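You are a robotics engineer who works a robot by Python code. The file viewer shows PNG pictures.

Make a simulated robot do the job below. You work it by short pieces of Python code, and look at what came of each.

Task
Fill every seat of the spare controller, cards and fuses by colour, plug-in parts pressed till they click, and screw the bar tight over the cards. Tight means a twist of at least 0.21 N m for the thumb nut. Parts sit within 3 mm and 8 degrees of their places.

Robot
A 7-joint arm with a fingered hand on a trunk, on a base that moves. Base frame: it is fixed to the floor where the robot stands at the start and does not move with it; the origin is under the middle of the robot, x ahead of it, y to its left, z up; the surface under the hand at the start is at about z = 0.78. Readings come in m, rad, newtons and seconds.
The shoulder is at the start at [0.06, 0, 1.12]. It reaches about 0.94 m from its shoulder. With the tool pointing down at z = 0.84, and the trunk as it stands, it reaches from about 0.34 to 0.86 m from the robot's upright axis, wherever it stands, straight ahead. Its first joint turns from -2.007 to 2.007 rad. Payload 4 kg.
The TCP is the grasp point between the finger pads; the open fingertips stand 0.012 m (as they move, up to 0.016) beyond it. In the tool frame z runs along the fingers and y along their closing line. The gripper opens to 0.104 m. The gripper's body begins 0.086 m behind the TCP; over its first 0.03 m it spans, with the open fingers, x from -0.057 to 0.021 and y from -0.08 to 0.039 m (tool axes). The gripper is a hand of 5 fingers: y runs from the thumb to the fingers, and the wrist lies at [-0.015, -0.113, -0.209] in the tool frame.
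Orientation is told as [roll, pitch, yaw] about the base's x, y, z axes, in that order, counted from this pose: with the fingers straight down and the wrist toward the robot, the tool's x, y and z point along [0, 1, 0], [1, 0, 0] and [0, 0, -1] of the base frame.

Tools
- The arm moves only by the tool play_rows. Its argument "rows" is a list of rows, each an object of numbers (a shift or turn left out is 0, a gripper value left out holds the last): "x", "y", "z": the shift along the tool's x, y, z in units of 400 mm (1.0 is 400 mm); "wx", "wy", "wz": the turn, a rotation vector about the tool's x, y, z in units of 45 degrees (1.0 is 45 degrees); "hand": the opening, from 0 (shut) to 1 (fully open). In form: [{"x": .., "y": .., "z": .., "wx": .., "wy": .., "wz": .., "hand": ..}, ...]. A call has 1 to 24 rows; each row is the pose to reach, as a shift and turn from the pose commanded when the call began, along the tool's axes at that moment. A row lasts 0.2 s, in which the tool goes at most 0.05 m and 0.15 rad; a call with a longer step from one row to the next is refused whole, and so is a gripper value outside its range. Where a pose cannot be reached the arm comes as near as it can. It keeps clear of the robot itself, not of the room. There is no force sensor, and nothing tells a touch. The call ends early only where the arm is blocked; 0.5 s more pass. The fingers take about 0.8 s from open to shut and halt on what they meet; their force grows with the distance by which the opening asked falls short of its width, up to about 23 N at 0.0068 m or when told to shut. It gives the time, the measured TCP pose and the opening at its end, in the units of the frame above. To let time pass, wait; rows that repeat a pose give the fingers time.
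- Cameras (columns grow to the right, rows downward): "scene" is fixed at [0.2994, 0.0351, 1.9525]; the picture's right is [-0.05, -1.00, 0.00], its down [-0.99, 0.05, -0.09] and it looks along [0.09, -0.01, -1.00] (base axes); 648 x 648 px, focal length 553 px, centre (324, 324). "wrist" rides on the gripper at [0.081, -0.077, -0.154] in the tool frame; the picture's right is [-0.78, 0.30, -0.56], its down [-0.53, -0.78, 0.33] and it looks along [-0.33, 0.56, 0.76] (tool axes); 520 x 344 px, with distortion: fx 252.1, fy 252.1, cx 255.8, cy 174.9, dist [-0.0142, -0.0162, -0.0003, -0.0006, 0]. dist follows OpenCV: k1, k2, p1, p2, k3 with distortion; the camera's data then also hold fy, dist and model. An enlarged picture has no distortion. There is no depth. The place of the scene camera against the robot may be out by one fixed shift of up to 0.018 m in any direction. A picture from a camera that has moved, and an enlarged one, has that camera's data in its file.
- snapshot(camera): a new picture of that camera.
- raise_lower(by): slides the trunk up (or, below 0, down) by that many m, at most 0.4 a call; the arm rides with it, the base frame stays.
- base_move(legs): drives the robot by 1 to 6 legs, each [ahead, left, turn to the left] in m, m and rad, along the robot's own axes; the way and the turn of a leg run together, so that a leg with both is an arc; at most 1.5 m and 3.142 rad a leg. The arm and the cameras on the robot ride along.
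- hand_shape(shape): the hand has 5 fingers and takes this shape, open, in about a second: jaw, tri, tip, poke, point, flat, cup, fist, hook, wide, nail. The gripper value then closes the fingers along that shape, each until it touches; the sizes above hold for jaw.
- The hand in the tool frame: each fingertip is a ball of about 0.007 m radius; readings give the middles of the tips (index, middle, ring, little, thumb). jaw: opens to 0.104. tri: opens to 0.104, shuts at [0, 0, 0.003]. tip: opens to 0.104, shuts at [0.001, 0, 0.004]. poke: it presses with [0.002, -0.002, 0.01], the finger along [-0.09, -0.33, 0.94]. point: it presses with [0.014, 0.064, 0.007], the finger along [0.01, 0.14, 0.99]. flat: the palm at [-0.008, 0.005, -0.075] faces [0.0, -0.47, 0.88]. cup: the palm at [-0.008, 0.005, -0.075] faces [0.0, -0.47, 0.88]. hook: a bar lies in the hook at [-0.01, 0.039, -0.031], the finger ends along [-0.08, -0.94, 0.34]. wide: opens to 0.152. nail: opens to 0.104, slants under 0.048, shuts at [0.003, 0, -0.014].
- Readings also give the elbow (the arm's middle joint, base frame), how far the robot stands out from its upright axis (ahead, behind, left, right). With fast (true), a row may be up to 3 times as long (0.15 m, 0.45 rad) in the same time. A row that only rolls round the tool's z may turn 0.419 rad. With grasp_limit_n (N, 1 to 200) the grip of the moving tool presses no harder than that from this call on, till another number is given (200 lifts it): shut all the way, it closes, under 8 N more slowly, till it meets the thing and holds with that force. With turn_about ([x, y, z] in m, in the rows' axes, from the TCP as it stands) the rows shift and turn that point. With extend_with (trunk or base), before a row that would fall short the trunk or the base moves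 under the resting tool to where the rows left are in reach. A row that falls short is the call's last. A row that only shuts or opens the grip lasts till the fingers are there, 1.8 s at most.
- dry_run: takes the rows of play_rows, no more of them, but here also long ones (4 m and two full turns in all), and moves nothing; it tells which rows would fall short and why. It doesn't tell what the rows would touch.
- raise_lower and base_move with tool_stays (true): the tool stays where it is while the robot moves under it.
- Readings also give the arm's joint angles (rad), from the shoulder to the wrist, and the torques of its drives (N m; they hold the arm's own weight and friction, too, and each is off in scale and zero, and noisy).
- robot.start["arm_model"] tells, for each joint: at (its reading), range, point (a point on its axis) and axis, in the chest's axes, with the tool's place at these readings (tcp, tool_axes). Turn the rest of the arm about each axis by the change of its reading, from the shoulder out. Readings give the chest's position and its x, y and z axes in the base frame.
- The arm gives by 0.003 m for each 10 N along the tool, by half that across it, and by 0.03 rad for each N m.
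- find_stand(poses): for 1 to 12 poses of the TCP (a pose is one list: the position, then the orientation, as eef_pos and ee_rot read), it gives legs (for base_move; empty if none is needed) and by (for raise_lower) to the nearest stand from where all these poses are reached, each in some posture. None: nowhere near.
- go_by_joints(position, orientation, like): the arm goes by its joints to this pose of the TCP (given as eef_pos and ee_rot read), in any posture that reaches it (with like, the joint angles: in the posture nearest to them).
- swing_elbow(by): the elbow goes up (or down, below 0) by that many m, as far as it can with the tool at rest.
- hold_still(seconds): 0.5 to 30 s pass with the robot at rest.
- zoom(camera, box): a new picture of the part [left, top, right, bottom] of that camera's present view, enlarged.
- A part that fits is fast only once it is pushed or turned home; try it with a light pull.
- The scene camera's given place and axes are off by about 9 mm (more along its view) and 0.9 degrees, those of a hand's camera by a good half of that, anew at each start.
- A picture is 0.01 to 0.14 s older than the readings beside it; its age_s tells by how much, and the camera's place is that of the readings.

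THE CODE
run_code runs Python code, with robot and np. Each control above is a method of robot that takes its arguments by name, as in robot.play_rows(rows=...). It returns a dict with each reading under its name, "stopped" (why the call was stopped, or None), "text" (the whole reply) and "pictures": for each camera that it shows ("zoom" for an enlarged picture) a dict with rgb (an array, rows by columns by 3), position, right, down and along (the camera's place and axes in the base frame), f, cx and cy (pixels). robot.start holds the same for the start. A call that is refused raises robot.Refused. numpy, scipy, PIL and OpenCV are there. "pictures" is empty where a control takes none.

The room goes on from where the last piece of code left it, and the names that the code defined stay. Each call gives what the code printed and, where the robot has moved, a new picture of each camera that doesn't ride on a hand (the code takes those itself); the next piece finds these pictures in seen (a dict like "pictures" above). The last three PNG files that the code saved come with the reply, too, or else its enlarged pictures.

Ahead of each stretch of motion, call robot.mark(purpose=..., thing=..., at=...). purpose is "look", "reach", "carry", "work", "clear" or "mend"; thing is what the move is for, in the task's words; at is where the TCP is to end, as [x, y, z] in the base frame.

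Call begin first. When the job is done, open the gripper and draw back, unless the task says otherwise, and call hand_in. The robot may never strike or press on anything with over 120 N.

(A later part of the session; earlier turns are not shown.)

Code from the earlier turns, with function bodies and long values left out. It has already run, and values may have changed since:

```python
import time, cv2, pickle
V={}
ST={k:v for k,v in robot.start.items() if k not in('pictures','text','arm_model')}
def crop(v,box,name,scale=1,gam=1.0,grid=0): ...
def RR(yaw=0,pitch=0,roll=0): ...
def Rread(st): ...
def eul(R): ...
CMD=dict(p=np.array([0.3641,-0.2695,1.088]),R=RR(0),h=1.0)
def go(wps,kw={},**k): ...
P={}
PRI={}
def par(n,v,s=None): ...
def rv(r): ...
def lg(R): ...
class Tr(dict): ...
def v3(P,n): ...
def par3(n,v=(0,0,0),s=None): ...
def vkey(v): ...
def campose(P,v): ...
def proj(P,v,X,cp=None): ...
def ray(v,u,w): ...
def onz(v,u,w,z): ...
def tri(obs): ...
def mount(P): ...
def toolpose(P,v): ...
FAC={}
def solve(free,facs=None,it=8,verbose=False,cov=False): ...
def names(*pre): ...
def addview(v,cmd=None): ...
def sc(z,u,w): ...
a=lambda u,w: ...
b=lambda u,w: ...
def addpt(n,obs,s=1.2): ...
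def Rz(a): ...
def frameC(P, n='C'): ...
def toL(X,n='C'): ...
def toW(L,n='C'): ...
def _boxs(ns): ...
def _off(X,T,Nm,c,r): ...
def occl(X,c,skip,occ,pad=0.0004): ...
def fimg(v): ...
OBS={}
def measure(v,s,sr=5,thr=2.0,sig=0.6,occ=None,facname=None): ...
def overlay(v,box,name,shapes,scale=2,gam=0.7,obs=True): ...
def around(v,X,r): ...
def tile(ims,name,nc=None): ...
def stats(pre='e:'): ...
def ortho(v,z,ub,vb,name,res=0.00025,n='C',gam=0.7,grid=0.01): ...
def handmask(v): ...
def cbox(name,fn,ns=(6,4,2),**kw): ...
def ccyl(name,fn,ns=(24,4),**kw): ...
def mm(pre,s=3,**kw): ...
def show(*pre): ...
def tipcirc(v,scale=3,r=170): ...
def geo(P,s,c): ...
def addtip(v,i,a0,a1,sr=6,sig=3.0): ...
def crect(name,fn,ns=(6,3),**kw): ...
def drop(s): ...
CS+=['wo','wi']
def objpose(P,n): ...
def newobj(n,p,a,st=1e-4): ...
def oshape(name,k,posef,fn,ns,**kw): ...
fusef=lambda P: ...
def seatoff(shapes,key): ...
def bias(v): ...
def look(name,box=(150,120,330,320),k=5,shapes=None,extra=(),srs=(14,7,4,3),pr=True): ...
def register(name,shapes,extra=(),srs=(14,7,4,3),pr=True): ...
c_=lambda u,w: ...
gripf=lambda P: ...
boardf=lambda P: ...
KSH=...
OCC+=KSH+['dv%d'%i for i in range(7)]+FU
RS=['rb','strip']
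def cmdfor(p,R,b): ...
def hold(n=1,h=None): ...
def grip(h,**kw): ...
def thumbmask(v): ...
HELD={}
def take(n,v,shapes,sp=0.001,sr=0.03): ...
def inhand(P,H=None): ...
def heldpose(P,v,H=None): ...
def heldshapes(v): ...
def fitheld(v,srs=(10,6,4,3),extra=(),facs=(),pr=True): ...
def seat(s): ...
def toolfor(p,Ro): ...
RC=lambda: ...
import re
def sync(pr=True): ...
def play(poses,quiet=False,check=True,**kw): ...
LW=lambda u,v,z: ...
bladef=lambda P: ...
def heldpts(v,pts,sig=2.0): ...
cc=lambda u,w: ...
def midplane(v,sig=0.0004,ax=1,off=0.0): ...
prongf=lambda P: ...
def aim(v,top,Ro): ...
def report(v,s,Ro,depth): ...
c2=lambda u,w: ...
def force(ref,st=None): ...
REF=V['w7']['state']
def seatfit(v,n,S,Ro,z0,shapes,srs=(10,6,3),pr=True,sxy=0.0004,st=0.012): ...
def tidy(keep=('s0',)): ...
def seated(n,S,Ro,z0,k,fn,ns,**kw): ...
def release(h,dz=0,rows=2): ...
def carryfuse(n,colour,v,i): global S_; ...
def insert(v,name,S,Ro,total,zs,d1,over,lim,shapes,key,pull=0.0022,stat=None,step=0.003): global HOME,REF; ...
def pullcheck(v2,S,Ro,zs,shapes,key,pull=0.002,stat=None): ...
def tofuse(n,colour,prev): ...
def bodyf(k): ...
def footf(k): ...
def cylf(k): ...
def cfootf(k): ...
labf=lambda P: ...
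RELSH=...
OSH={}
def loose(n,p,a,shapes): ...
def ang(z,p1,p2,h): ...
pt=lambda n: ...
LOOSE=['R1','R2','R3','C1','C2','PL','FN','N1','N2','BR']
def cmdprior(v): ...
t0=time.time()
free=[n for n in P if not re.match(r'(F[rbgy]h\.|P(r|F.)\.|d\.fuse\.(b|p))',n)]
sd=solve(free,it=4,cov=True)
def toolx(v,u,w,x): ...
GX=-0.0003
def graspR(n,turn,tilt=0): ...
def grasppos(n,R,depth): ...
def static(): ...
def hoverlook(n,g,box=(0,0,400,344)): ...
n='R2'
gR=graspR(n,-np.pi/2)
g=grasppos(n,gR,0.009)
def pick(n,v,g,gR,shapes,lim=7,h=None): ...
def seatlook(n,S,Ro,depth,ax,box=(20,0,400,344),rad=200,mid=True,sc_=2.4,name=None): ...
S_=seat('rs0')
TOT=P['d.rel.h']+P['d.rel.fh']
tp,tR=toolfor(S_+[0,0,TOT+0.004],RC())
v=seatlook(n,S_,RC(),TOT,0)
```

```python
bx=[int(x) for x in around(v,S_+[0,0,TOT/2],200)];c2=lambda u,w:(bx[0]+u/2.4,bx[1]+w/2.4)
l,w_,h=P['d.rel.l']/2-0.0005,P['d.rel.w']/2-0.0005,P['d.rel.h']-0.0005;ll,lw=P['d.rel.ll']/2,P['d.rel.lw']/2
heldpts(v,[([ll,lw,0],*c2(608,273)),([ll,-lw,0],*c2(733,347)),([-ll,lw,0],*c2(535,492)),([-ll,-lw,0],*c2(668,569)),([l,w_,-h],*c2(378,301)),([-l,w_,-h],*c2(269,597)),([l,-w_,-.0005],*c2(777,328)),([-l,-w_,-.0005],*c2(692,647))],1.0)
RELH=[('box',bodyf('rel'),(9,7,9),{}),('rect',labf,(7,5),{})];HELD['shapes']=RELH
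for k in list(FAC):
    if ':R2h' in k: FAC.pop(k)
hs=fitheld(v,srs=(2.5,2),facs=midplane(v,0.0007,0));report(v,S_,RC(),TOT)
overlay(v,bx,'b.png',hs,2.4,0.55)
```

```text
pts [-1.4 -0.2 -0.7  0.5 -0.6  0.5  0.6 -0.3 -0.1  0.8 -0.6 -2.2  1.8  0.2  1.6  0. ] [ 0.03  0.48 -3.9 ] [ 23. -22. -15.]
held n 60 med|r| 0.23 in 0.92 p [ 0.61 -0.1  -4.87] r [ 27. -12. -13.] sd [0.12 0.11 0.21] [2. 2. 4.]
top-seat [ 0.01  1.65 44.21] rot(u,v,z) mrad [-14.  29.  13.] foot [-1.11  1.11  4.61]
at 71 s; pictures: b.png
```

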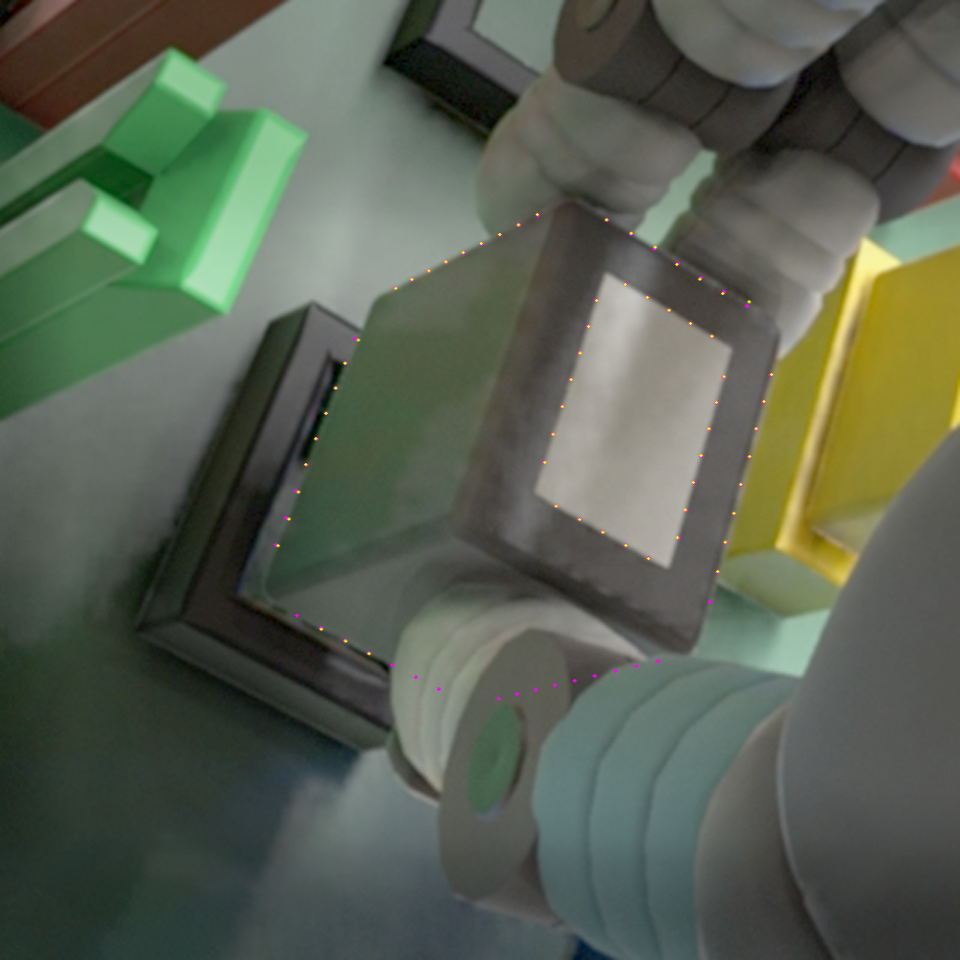

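```python
V_BIAS=bias(v)[0][2]
v2=insert(v,'relay',S_,RC(),TOT,0.0317,0.003,0.0075,20,RELH,'R2',stat=static())
```

```text
t 71.8 pos [0.3641, 0.2123, 0.8352] rot [0.015, -0.027, -1.259] err mm [1.5 0.7 1. ] mrad [ 2. -1.  5.] gap 0.0241 stopped None tq [-0.09, -15.48, -5.24, 0.88, -0.33, 0.02, 0.07]
F [-0.3 -0.2  3.6]
t 72.9 pos [0.3636, 0.2118, 0.8284] rot [0.017, -0.027, -1.259] err mm [1.  0.2 6.6] mrad [ 2. -3.  5.] gap 0.023 stopped None tq [0.24, -13.44, -1.9, -0.18, 0.52, -0.12, -0.11]
F [-0.7  0.1 14.6] [[0.008, 0.0173, 0.0037], [-0.0091, 0.0178, 0.003]]
pR2 n 388 med|r| 0.56 in 0.76 true-cmd mm [ 0.64 -0.04  5.92] mrad [ 2.1 -3.3  4.2] sd [0.03 0.02 0.04]
seatfit PR2 61 med 0.21 in 0.93 top-seat [ 0.12 -0.29 31.34] sdz 0.19 tilt 0.008 -0.005 yaw -0.001
at 73 s; pictures: scene, b.png
```

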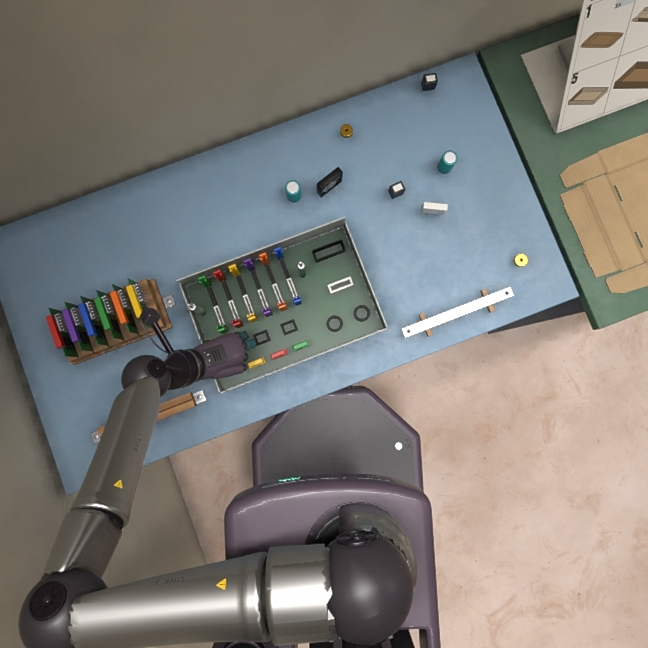

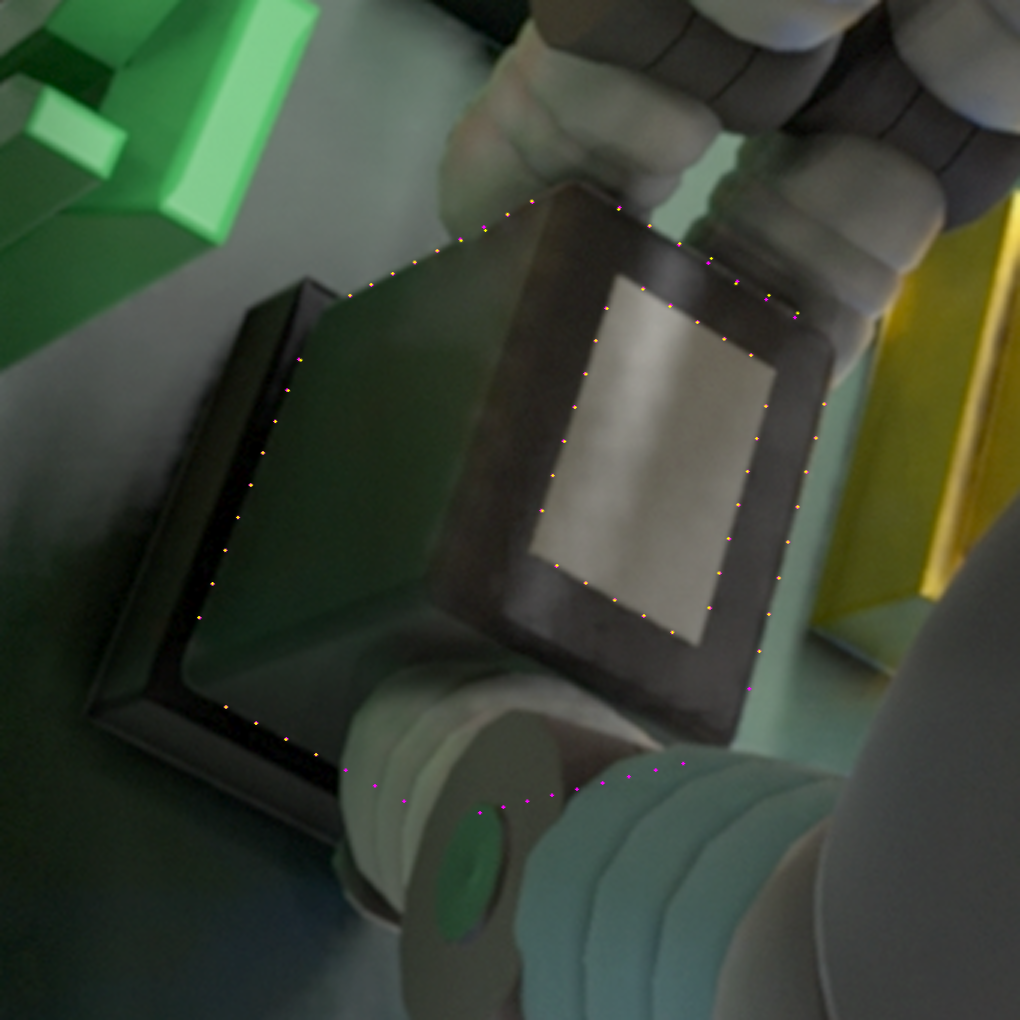

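```python
z,F=pullcheck(v2,S_,RC(),0.0315,RELH,'R2',0.002,stat=static());assert abs(z-0.0315)<0.0008 and F[2]<-2
seated('XR2',S_,RC(),0.0314,'box',bodyf('rel'),(4,2,2))
n='R1';gR=graspR(n,-np.pi/2);g=grasppos(n,gR,0.009)
robot.mark(purpose='clear',thing='relay',at=(CMD['p']+[0,0,0.03]).tolist())
play(release(0.36,-0.0015,2))
robot.mark(purpose='reach',thing='relay',at=g.tolist())
go([(CMD['p']+[0,0,0.022],None,0.36,0.03),(LW(-85,-64,0.88),None,0.36),(LW(170,-55,0.885),gR,0.4),(g+[0,0,0.06],gR,0.4),(g+[0,0,0.024],gR,0.4,0.02)],rad=0.04)
v=hoverlook(n,g)
```

```text
t 73.7 pos [0.3637, 0.2115, 0.8292] rot [0.015, -0.024, -1.26] err mm [ 1.1 -0.1  0.2] mrad [5. 0. 4.] gap 0.0222 stopped None tq [-0.33, -16.54, -5.0, 2.15, -0.49, 0.52, -0.08]
pull F [2.  0.3 0.5]
qR2 n 215 med|r| 0.57 in 0.75 true-cmd mm [ 0.41 -0.15  0.02] mrad [6.1 1.6 4.6] sd [0.05 0.04 0.08]
seatfit PR2 61 med 0.20 in 0.93 top-seat [ 0.2  -0.33 31.76] sdz 0.19 tilt 0.012 -0.004 yaw -0.003
Traceback (most recent call last):
  File "code54", line 2, in <module>
    z,F=pullcheck(v2,S_,RC(),0.0315,RELH,'R2',0.002,stat=static());assert abs(z-0.0315)<0.0008 and F[2]<-2
                                                                          ^^^^^^^^^^^^^^^^^^^^^^^^^^^^^^^^
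AssertionError
at 74 s; pictures: scene, c.png
```

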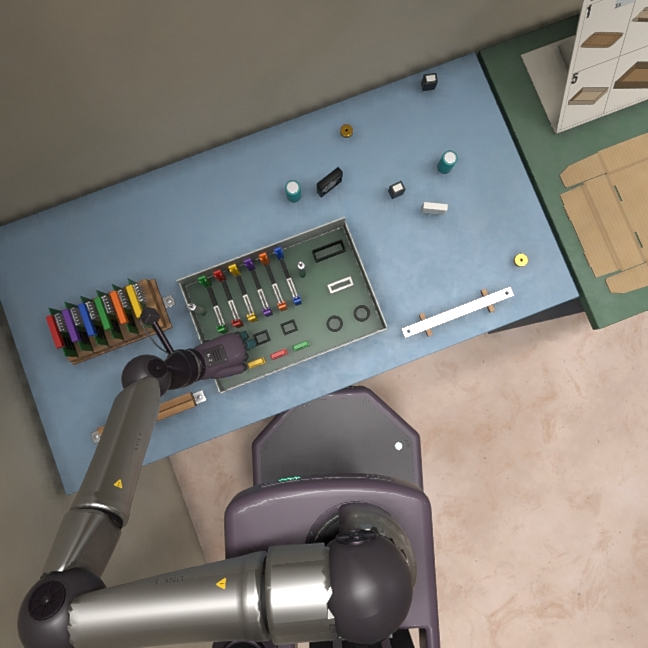

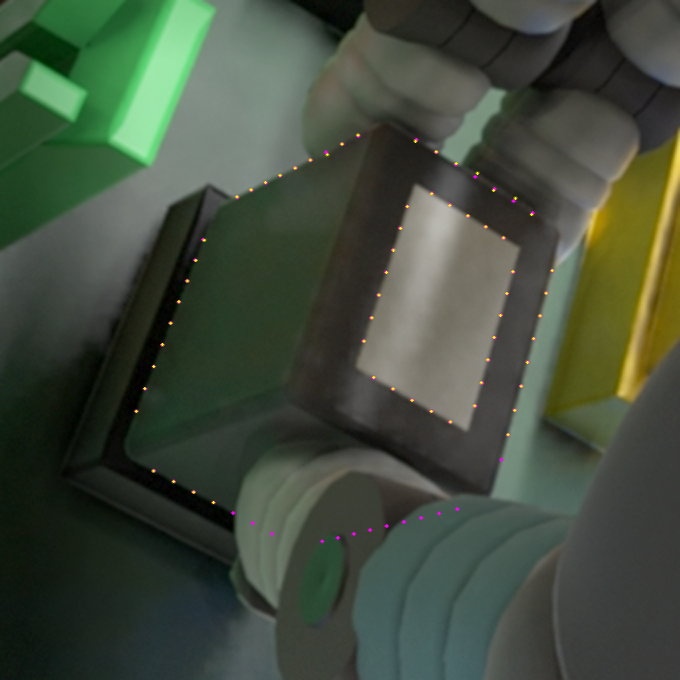

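```python
play([(CMD['p']+[0,0,0.0024],CMD['R'],0)]);F=force(REF);print(F)
look('qR2b',(100,80,330,320),4,static());hs=seatfit('qR2b','PR2',S_,RC(),0.0315,RELH);overlay('qR2b',around('qR2b',S_+[0,0,0.016],170),'c.png',hs,2)
```

```text
t 74.1 pos [0.3636, 0.2115, 0.8296] rot [0.013, -0.022, -1.26] err mm [ 1.  -0.1 -1.8] mrad [6. 3. 4.] gap 0.0218 stopped None tq [-0.96, -17.75, -6.31, 2.33, -0.92, 0.67, -0.01]
[ 2.9886 -0.2987 -5.1641  0.0007  0.0926 -0.0659]
qR2b n 212 med|r| 0.55 in 0.74 true-cmd mm [ 0.25 -0.11 -1.98] mrad [6.3 2.  4.6] sd [0.05 0.04 0.08]
seatfit PR2 62 med 0.18 in 0.92 top-seat [ 0.11 -0.33 31.9 ] sdz 0.19 tilt 0.012 -0.005 yaw -0.002
at 74 s; pictures: scene, c.png
```

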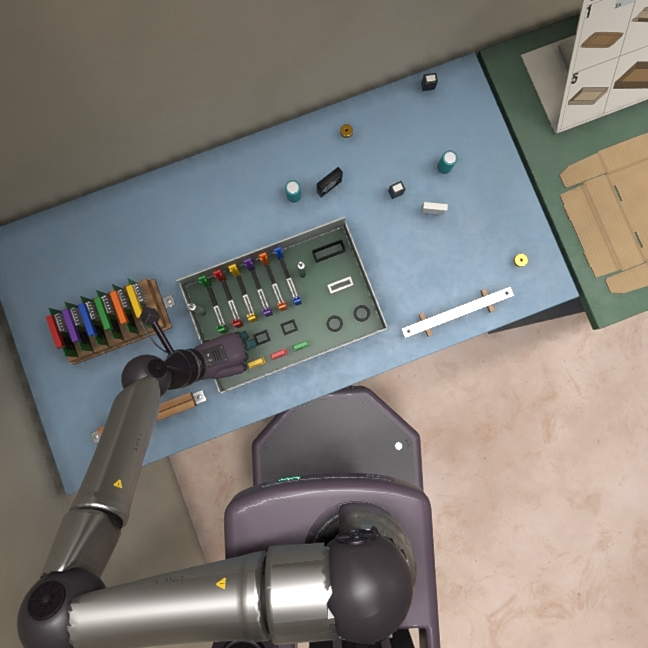

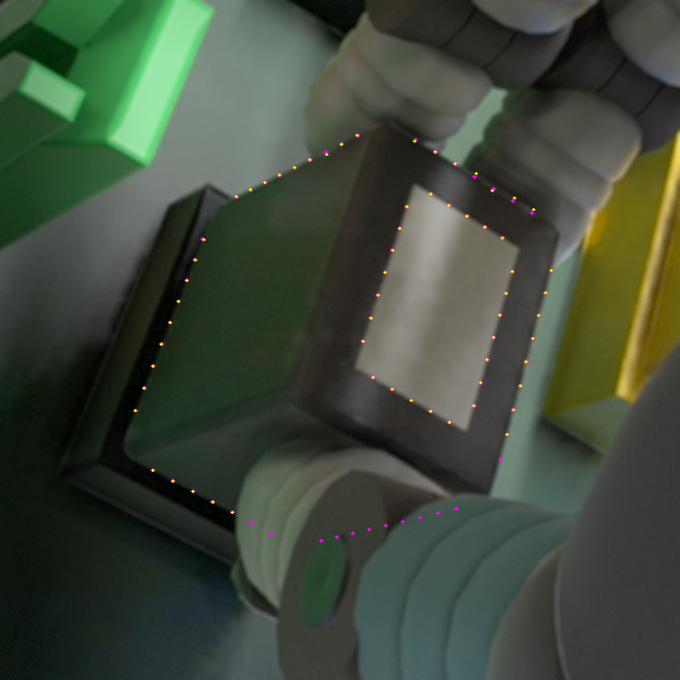

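```python
V_BIAS=-0.0013
seated('XR2',S_,RC(),0.0315,'box',bodyf('rel'),(4,2,2))
n='R1';gR=graspR(n,-np.pi/2);g=grasppos(n,gR,0.009)
robot.mark(purpose='clear',thing='relay',at=(CMD['p']+[0,0,0.03]).tolist())
play(release(0.36,-0.0015,2))
robot.mark(purpose='reach',thing='relay',at=g.tolist())
go([(CMD['p']+[0,0,0.022],None,0.36,0.03),(LW(-85,-64,0.88),None,0.36),(LW(170,-55,0.885),gR,0.4),(g+[0,0,0.06],gR,0.4),(g+[0,0,0.024],gR,0.4,0.02)],rad=0.04)
v=hoverlook(n,g)
```

```text
t 75.1 pos [0.3627, 0.2114, 0.8302] rot [0.014, -0.025, -1.261] err mm [ 0.1 -0.2  0.3] mrad [3. 1. 3.] gap 0.0367 stopped None tq [0.5, -15.44, -5.86, 1.33, -0.54, 0.08, 0.13]
t 78.9 pos [0.679, -0.1388, 0.8371] rot [-0.004, 0.001, -1.182] err mm [ 0.2  0.8 -1.9] mrad [-1.  4. -2.] gap 0.0403 stopped None tq [-0.06, -20.92, -6.0, -1.46, -0.33, -0.53, 0.13]
aR1 n 159 med|r| 0.32 in 0.85 true-cmd mm [ 0.57 -0.57 -1.45] mrad [-1.8  1.3 -1.3] sd [0.06 0.11 0.09]
tool-grasp [ 0.57 -0.57 22.55]
at 79 s; pictures: scene, a.png
```

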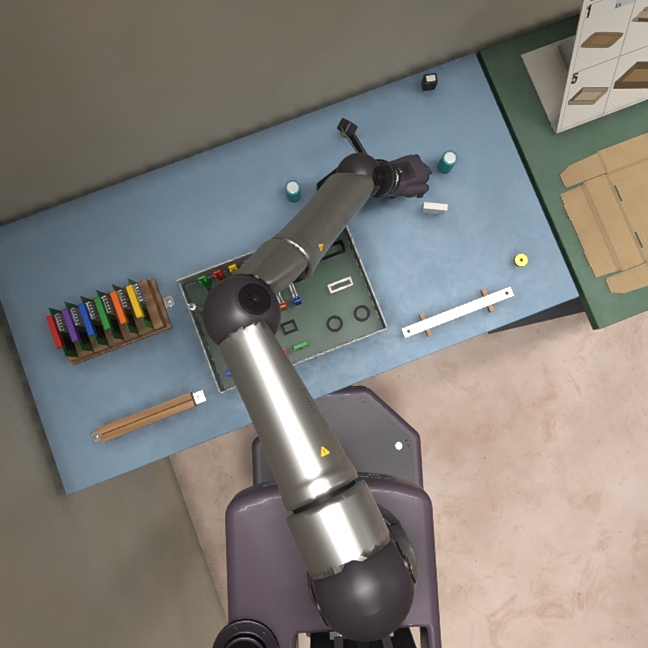

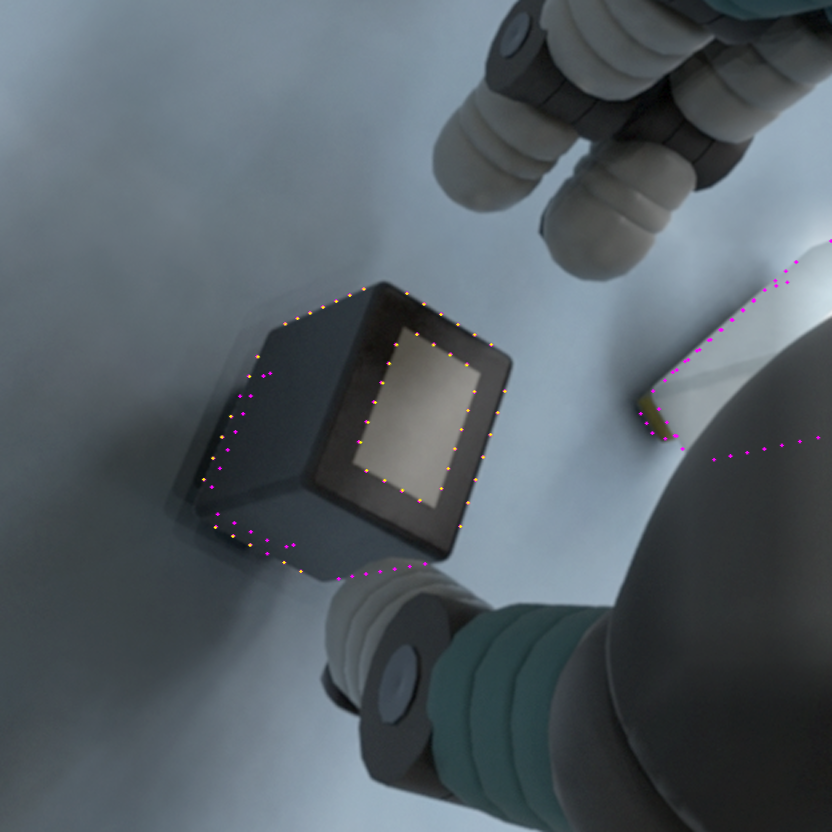

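```python
def seatlook(n,S,Ro,depth,ax,box=(20,0,400,344),rad=200,mid=True,sc_=2.4,name=None,first=None,srs=(8,5,3,2)):
    v=name or 'h'+n;look(v,box,4,static());fc=midplane(v,0.0007,ax) if mid else []
    if first is not None:
        allsh=HELD['shapes'];HELD['shapes']=[allsh[i] for i in first];fitheld(v,srs=(14,7,3),facs=fc,pr=False);HELD['shapes']=allsh;srs=(4,3,2)
        for k in list(FAC):
            if k.startswith('e:%s:%s'%(v,HELD['k'])): FAC.pop(k)
    hs=fitheld(v,srs=srs,facs=fc);report(v,S,Ro,depth);print(ST['fingertips'])
    overlay(v,around(v,S+[0,0,depth/2],rad),'b.png',hs,sc_,0.6);tidy();return v
pick(n,v,g,gR,RELH)
S_=seat('rs1')
tp,tR=toolfor(S_+[0,0,TOT+0.004],RC());tp=tp-[0.0006,0,0]
robot.mark(purpose='carry',thing='relay',at=(tp-[0,0,0.012]).tolist())
go([(CMD['p']+[0,0,0.02],None,0,0.025),(CMD['p']+[-0.015,0.0,0.075],None,0),(LW(170,-55,0.895),tR,0),(LW(toL(S_)[0]*1000+10,-62,0.885),tR,0),(tp+[0,0,0.015],tR,0),(tp,tR,0,0.012)],rad=0.03)
v=seatlook(n,S_,RC(),TOT,0,first=[1])
```

```text
t 79.9 pos [0.6791, -0.1402, 0.8163] rot [-0.004, -0.001, -1.182] err mm [ 0.9 -1.2 -0.2] mrad [-4.  5. -4.] gap 0.0403 stopped None tq [-0.43, -21.04, -5.5, -0.89, -0.26, -0.5, 0.16]
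t 81.5 pos [0.679, -0.1399, 0.816] rot [-0.004, 0.001, -1.182] err mm [ 0.8 -0.9 -0.5] mrad [-2.  5. -4.] gap 0.0237 stopped None tq [-0.13, -21.19, -6.05, -0.73, -0.34, -0.4, 0.03]
tips [0.0097, 0.0173, 0.0039] [-0.0084, 0.0182, 0.0042] [0.0001, -0.0206, 0.0032]
t 85.0 pos [0.3813, 0.1548, 0.8409] rot [-0.003, 0.0, -1.25] err mm [-1.  -0.6 -0.9] mrad [-1.  3.  1.] gap 0.0225 stopped None tq [0.34, -15.4, -5.48, 1.75, -0.39, -0.09, 0.06]
hR1 n 525 med|r| 0.62 in 0.78 true-cmd mm [-1.34 -1.04 -0.82] mrad [0.3 1.3 1.3] sd [0.06 0.02 0.03]
held n 61 med|r| 0.28 in 0.79 p [ 0.44 -1.48 -4.72] r [ 14.  19. -38.] sd [0.12 0.11 0.22] [2. 2. 5.]
top-seat [-1.1  -1.42 42.52] rot(u,v,z) mrad [18. 14. 39.] foot [-1.68 -0.74  2.91]
[[0.0097, 0.0173, 0.0039], [-0.0084, 0.0182, 0.0042], [-0.0244, -0.0057, -0.0644], [-0.0371, -0.0052, -0.0707], [0.0001, -0.0206, 0.0032]]
at 85 s; pictures: scene, b.png
```

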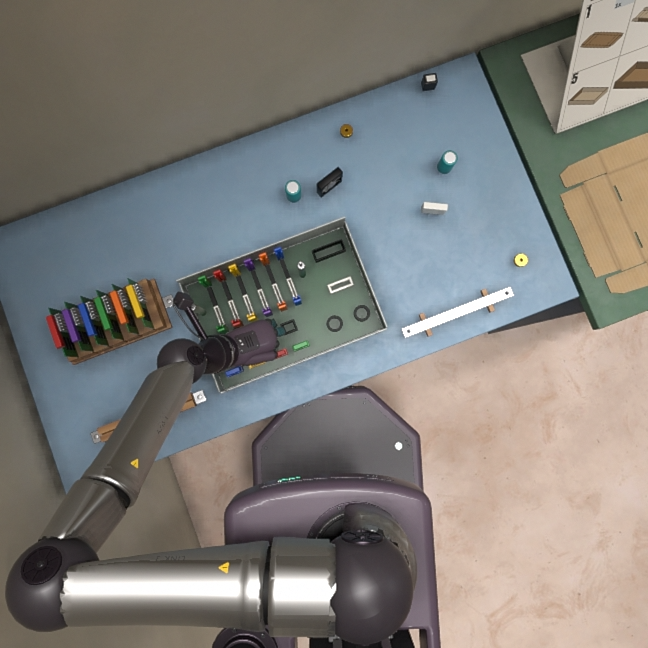

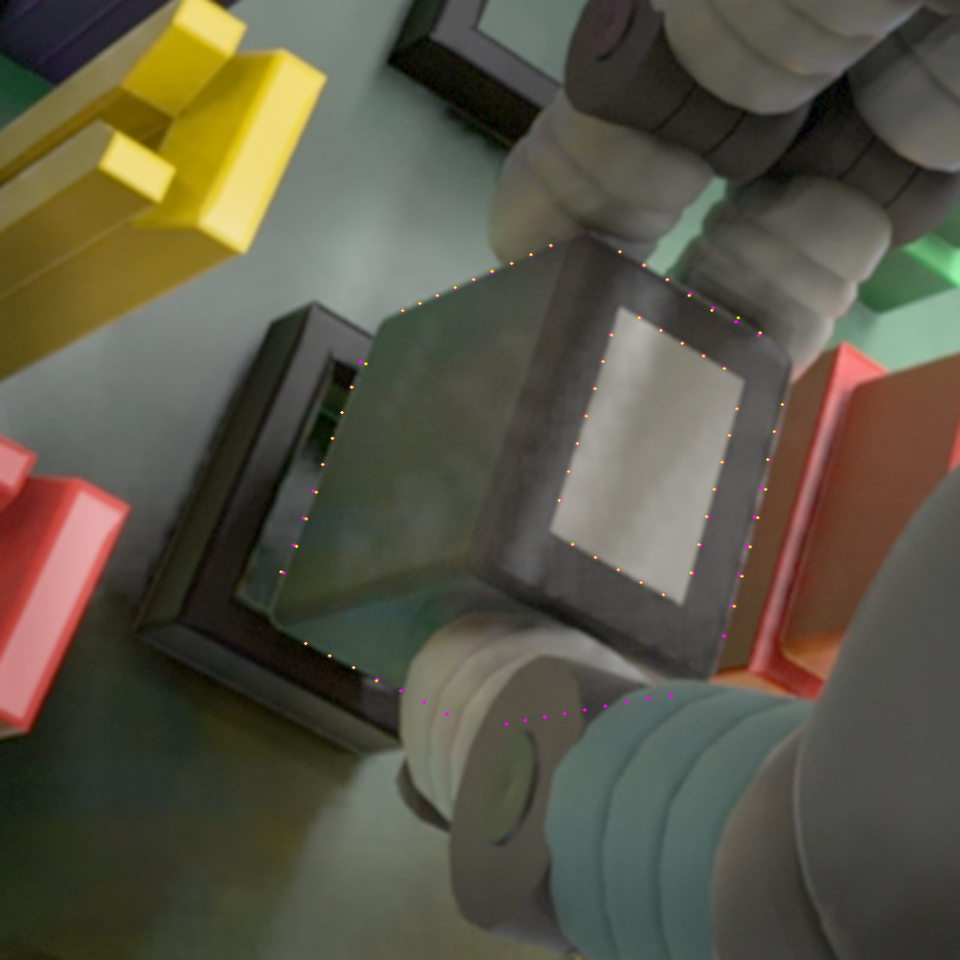

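```python
v2=insert(v,'relay',S_,RC(),TOT,0.0317,0.003,0.0075,20,RELH,'R1',stat=static())
if v2 and abs(P['PR1.p2']-S_[2]-0.0315)<0.0009: print(pullcheck(v2,S_,RC(),0.0315,RELH,'R1',0.002,stat=static()))
```

```text
t 85.7 pos [0.3837, 0.1542, 0.8368] rot [-0.02, -0.018, -1.289] err mm [-0.2 -0.5  0.8] mrad [-4.  2.  1.] gap 0.0224 stopped None tq [-0.36, -14.79, -5.15, 1.48, -0.31, -0.07, 0.12]
F [ 0.3 -0.3  1. ]
t 86.8 pos [0.3843, 0.1543, 0.8291] rot [-0.018, -0.016, -1.29] err mm [ 0.4 -0.4  5.6] mrad [-2.  0. -0.] gap 0.0211 stopped None tq [0.07, -13.0, -1.99, -1.14, 0.53, -0.36, 0.03]
F [-1.2 -1.  13.2] [[0.0097, 0.0173, 0.0039], [-0.0084, 0.0182, 0.0032]]
pR1 n 358 med|r| 0.54 in 0.79 true-cmd mm [-0.13 -0.88  5.2 ] mrad [-0.4 -2.3  0.8] sd [0.07 0.04 0.06]
seatfit PR1 61 med 0.23 in 0.95 top-seat [ 0.64  0.53 31.18] sdz 0.19 tilt 0.001 0.025 yaw 0.006
t 87.5 pos [0.3842, 0.1537, 0.8302] rot [-0.021, -0.014, -1.291] err mm [ 0.3 -1.  -1.8] mrad [-0.  4. -1.] gap 0.02 stopped None tq [-0.27, -17.5, -7.28, 1.74, -0.77, -0.28, 0.1]
pull F [-0.  -1.6 -6.6]
qR1 n 212 med|r| 0.57 in 0.74 true-cmd mm [-0.69 -1.03 -2.28] mrad [-0.1  1.7  0.4] sd [0.11 0.06 0.1 ]
seatfit PR1 62 med 0.23 in 0.97 top-seat [ 0.67 -0.03 31.03] sdz 0.19 tilt 0.005 0.015 yaw 0.007
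(np.float64(0.03103186090704535), array([-0.022 , -1.5831, -6.6184,  0.0375,  0.0213, -0.0438]))
at 88 s; pictures: scene, b.png, c.png
```

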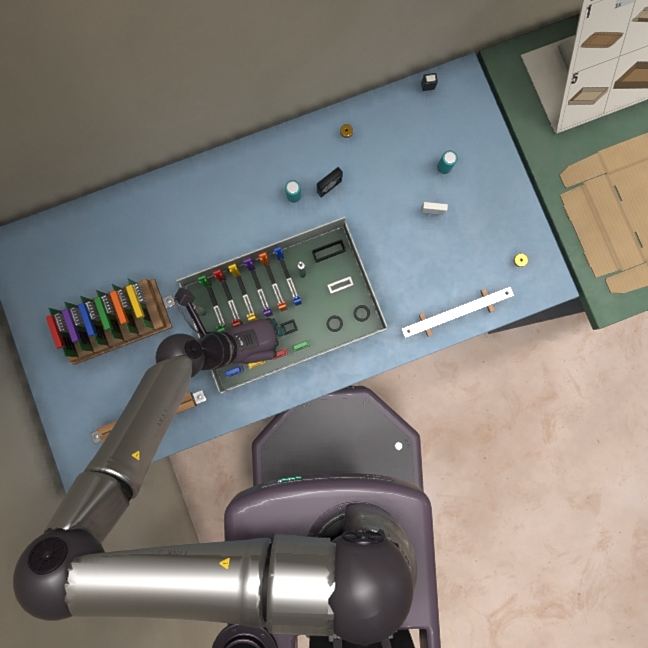

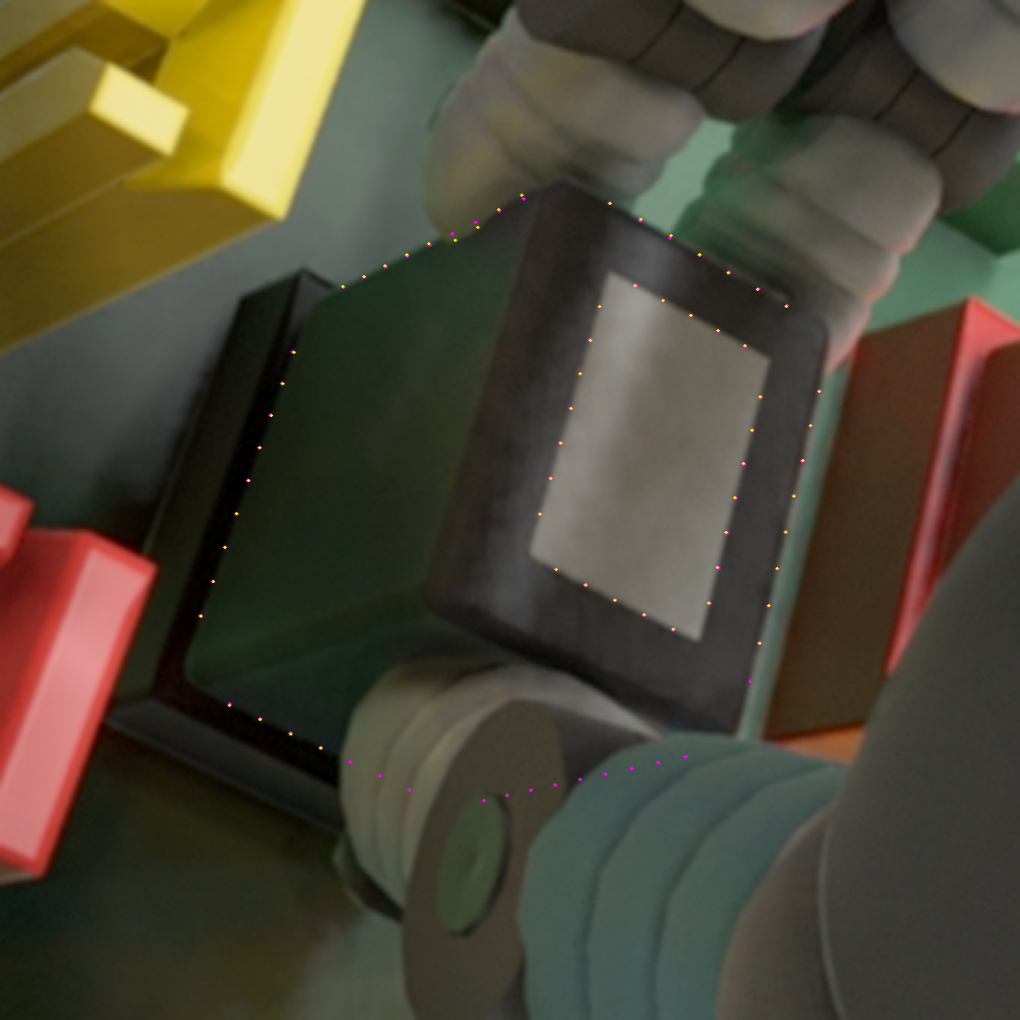

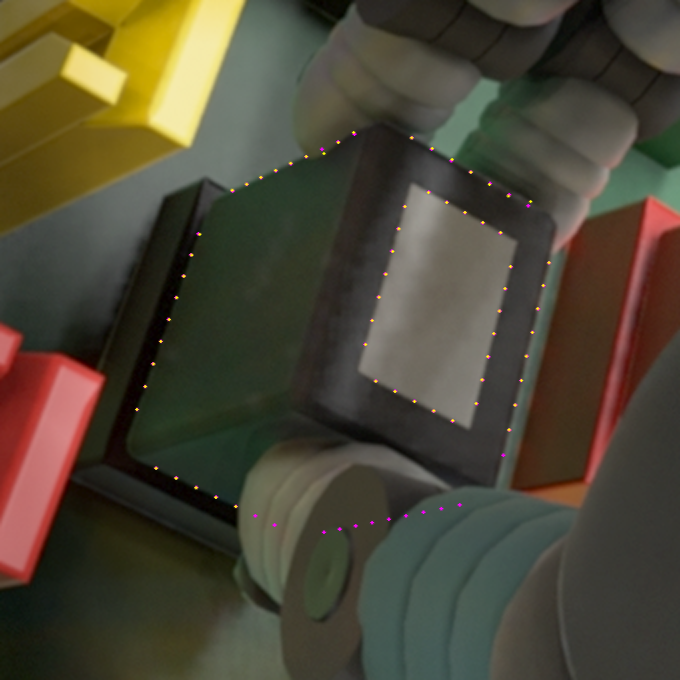

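```python
seated('XR1',S_,RC(),0.0313,'box',bodyf('rel'),(4,2,2))
n='PL';gR=graspR(n,0);g=grasppos(n,gR,0.010)
robot.mark(purpose='clear',thing='relay',at=(CMD['p']+[0,0,0.03]).tolist())
play(release(0.36,-0.0018,2))
robot.mark(purpose='reach',thing='white plug',at=g.tolist())
go([(CMD['p']+[0,0,0.022],None,0.36,0.03),(LW(-25,-64,0.88),None,0.33),(LW(200,-50,0.885),RR(-0.55),0.28),(g+[0,0,0.06],gR,0.27),(g+[0,0,0.025],gR,0.27,0.02)],rad=0.04)
v=hoverlook(n,g);print(ST['joint angles'])
```

```text
t 88.5 pos [0.3857, 0.1551, 0.8308] rot [-0.019, -0.016, -1.291] err mm [1.8 0.4 0.6] mrad [-2.  1. -1.] gap 0.0385 stopped None tq [0.0, -15.96, -5.72, 2.12, -0.47, -0.01, 0.01]
t 92.7 pos [0.6341, -0.2137, 0.8426] rot [0.003, -0.001, -0.15] err mm [-0.7  1.  -0.2] mrad [ 3. -1. -1.] gap 0.03 stopped None tq [-0.53, -22.71, -0.51, -4.28, 0.27, -0.7, 0.01]
aPL n 130 med|r| 0.41 in 0.88 true-cmd mm [-0.19  0.5   0.  ] mrad [ 3.   1.  -1.8] sd [0.07 0.16 0.1 ]
tool-grasp [-0.19  0.5  25.  ]
[0.396, 1.323, -0.054, 1.326, -0.955, -0.246, 0.763]
at 93 s; pictures: scene, a.png
```

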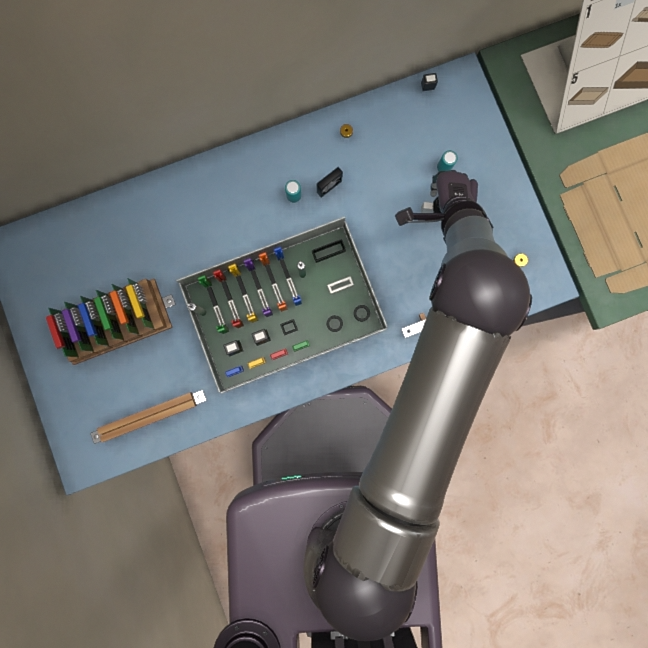

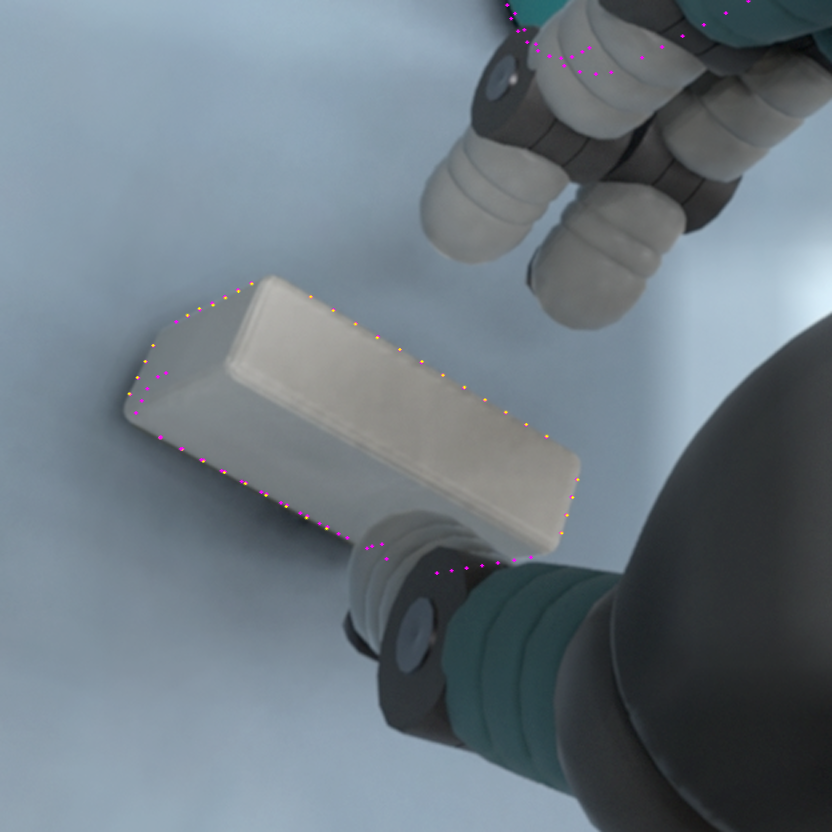

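```python
PLH=[('box',bodyf('plug'),(14,5,8),{})]
pick(n,v,g,gR,PLH)
look('gPL',(180,140,330,300),4);hs=fitheld('gPL',srs=(10,6,3),facs=midplane('gPL',0.0007,1));overlay('gPL',[0,0,600,640],'a.png',hs,1.5,0.6)
S_=seat('ws');TOT=P['d.plug.h']+P['d.plug.fh']
tp,tR=toolfor(S_+[0,0,TOT+0.004],RC());print(tp,eul(tR))
robot.mark(purpose='carry',thing='white plug',at=(tp-[0,0,0.014]).tolist())
go([(CMD['p']+[0,0,0.02],None,0,0.025),(CMD['p']+[-0.01,0.015,0.075],None,0),(LW(165,-14,0.895),tR,0),(tp+[0,0,0.015],tR,0),(tp,tR,0,0.012)],rad=0.03)
v=seatlook(n,S_,RC(),TOT,1,srs=(6,4,3,2))
```

```text
t 93.6 pos [0.6351, -0.214, 0.8162] rot [0.001, 0.001, -0.148] err mm [ 0.2  1.2 -1.5] mrad [ 4.  2. -1.] gap 0.03 stopped None tq [0.15, -21.71, -0.58, -4.69, 0.2, -0.71, 0.08]
t 95.4 pos [0.6353, -0.2142, 0.816] rot [0.003, -0.001, -0.15] err mm [ 0.4  1.  -1.7] mrad [ 6. -0. -3.] gap 0.0108 stopped None tq [0.02, -22.3, -0.22, -4.4, 0.19, -0.63, 0.08]
tips [0.0088, 0.0109, 0.0038] [-0.0083, 0.0112, 0.0039] [-0.0003, -0.0128, 0.0024]
held n 34 med|r| 0.14 in 0.94 p [-0.87 -0.77 -6.66] r [12. -2. -1.] sd [0.33 0.48 0.85] [6. 5. 3.]
[ 0.4838 -0.0106  0.8456] [ 0.002  -0.0117  0.3191]
t 98.6 pos [0.484, -0.0085, 0.845] rot [0.005, -0.012, 0.319] err mm [ 0.2  2.1 -0.6] mrad [ 3.  1. -0.] gap 0.0107 stopped None tq [0.37, -17.92, -0.86, -1.05, 0.09, -0.78, 0.09]
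hPL n 409 med|r| 0.33 in 0.84 true-cmd mm [ 0.62  1.68 -0.33] mrad [ 2.3  2.1 -0.1] sd [0.04 0.04 0.04]
held n 34 med|r| 0.13 in 1.00 p [-1.14 -0.73 -6.58] r [ 15.   2. -24.] sd [0.33 0.47 0.85] [6. 5. 3.]
top-seat [-1.11  1.17 46.95] rot(u,v,z) mrad [-5.  7. 23.] foot [-1.4   0.96  3.58]
[[0.0088, 0.0109, 0.0038], [-0.0083, 0.0112, 0.0039], [-0.0255, -0.0047, -0.0666], [-0.0374, -0.0046, -0.071], [-0.0003, -0.0128, 0.0024]]
at 99 s; pictures: scene, a.png, b.png
```

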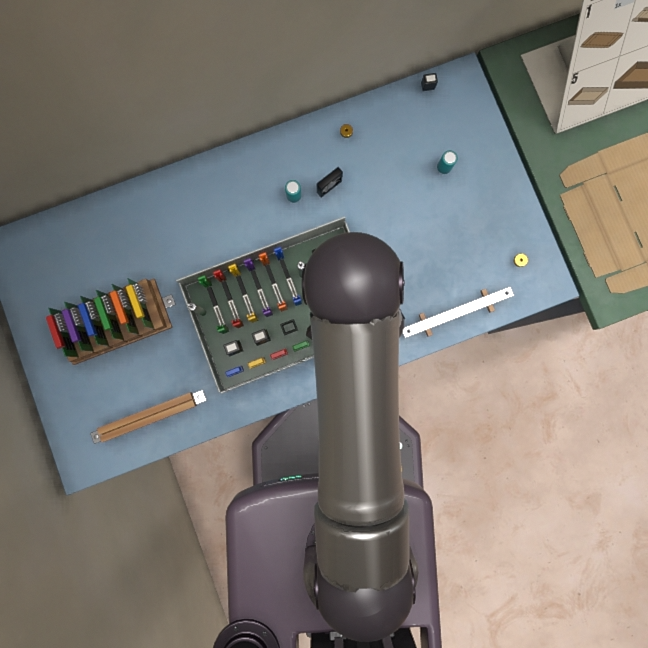

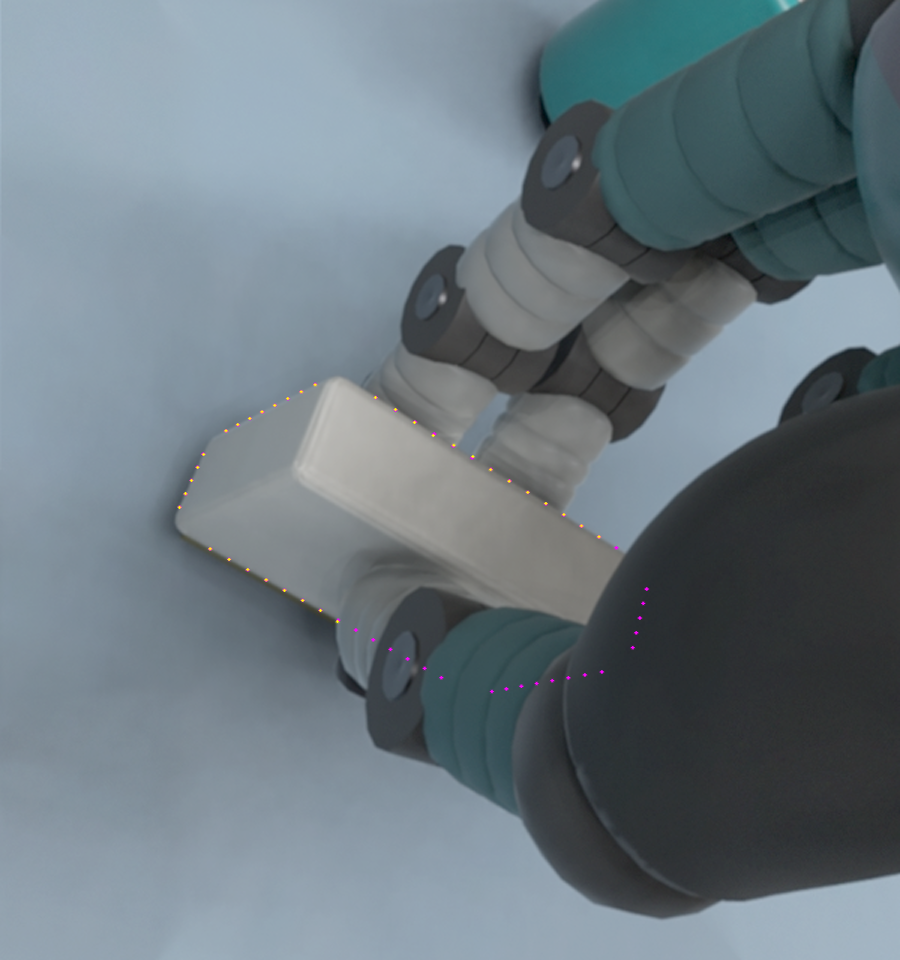

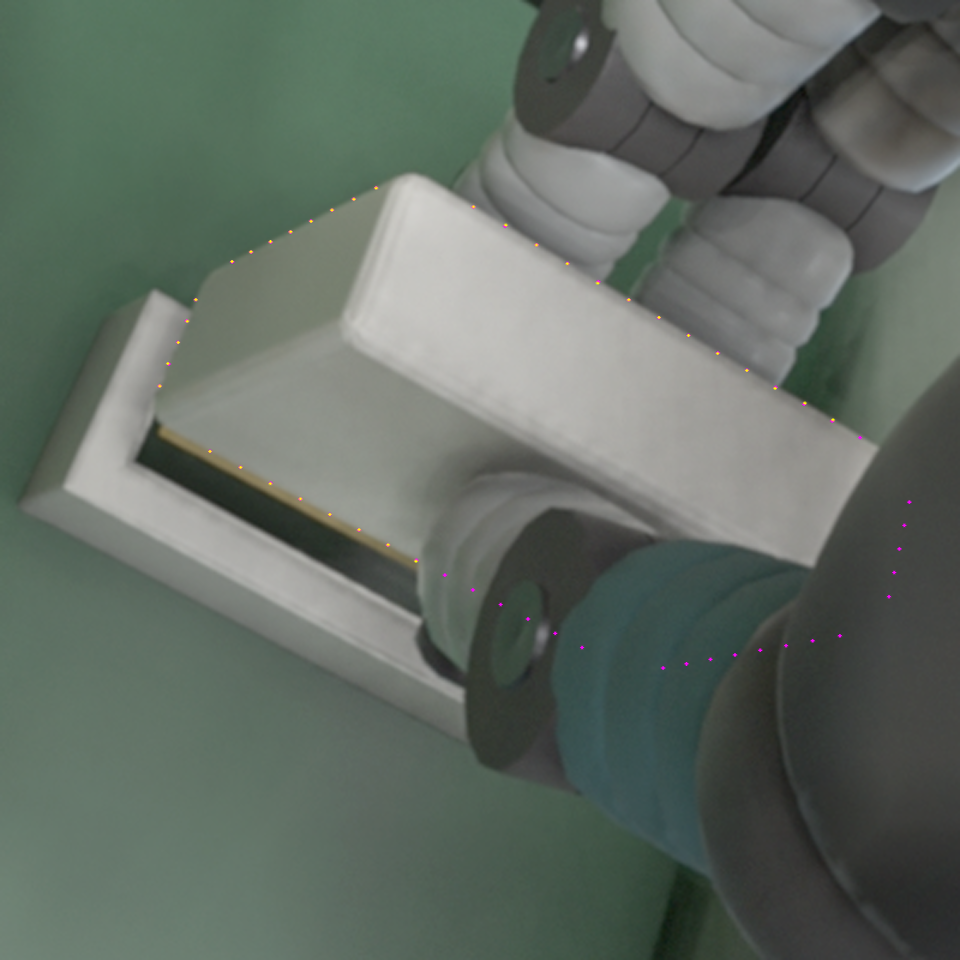

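```python
v2=insert(v,'white plug',S_+RC()@[0,-0.0003,0],RC(),TOT,0.033,0.004,0.008,20,PLH,'PL',stat=static())
if v2 and abs(P['PPL.p2']-S_[2]-0.033)<0.001: print(pullcheck(v2,S_,RC(),0.033,PLH,'PL',0.0017,stat=static()))
```

```text
t 99.4 pos [0.4824, -0.0112, 0.8395] rot [-0.004, -0.015, 0.294] err mm [-0.4  1.   1.4] mrad [ 0.  2. -2.] gap 0.0107 stopped None tq [0.03, -15.46, -0.98, 0.13, 0.22, -0.33, 0.06]
F [0.5 0.1 4. ]
t 100.7 pos [0.4835, -0.0109, 0.8301] rot [-0.002, -0.017, 0.294] err mm [0.7 1.3 6.4] mrad [ 3.  0. -2.] gap 0.0094 stopped None tq [0.17, -11.2, -1.49, -0.53, 0.32, 0.9, -0.11]
F [-2.6  1.2 17.7] [[0.0081, 0.0098, 0.0042], [-0.0078, 0.0109, 0.003]]
pPL n 290 med|r| 0.33 in 0.83 true-cmd mm [1.44 1.09 6.84] mrad [ 0.8  0.6 -1.8] sd [0.04 0.04 0.06]
seatfit PPL 32 med 0.37 in 0.91 top-seat [-0.42 -0.23 35.42] sdz 0.54 tilt -0.013 0.018 yaw 0.001
at 101 s; pictures: scene, b.png
```

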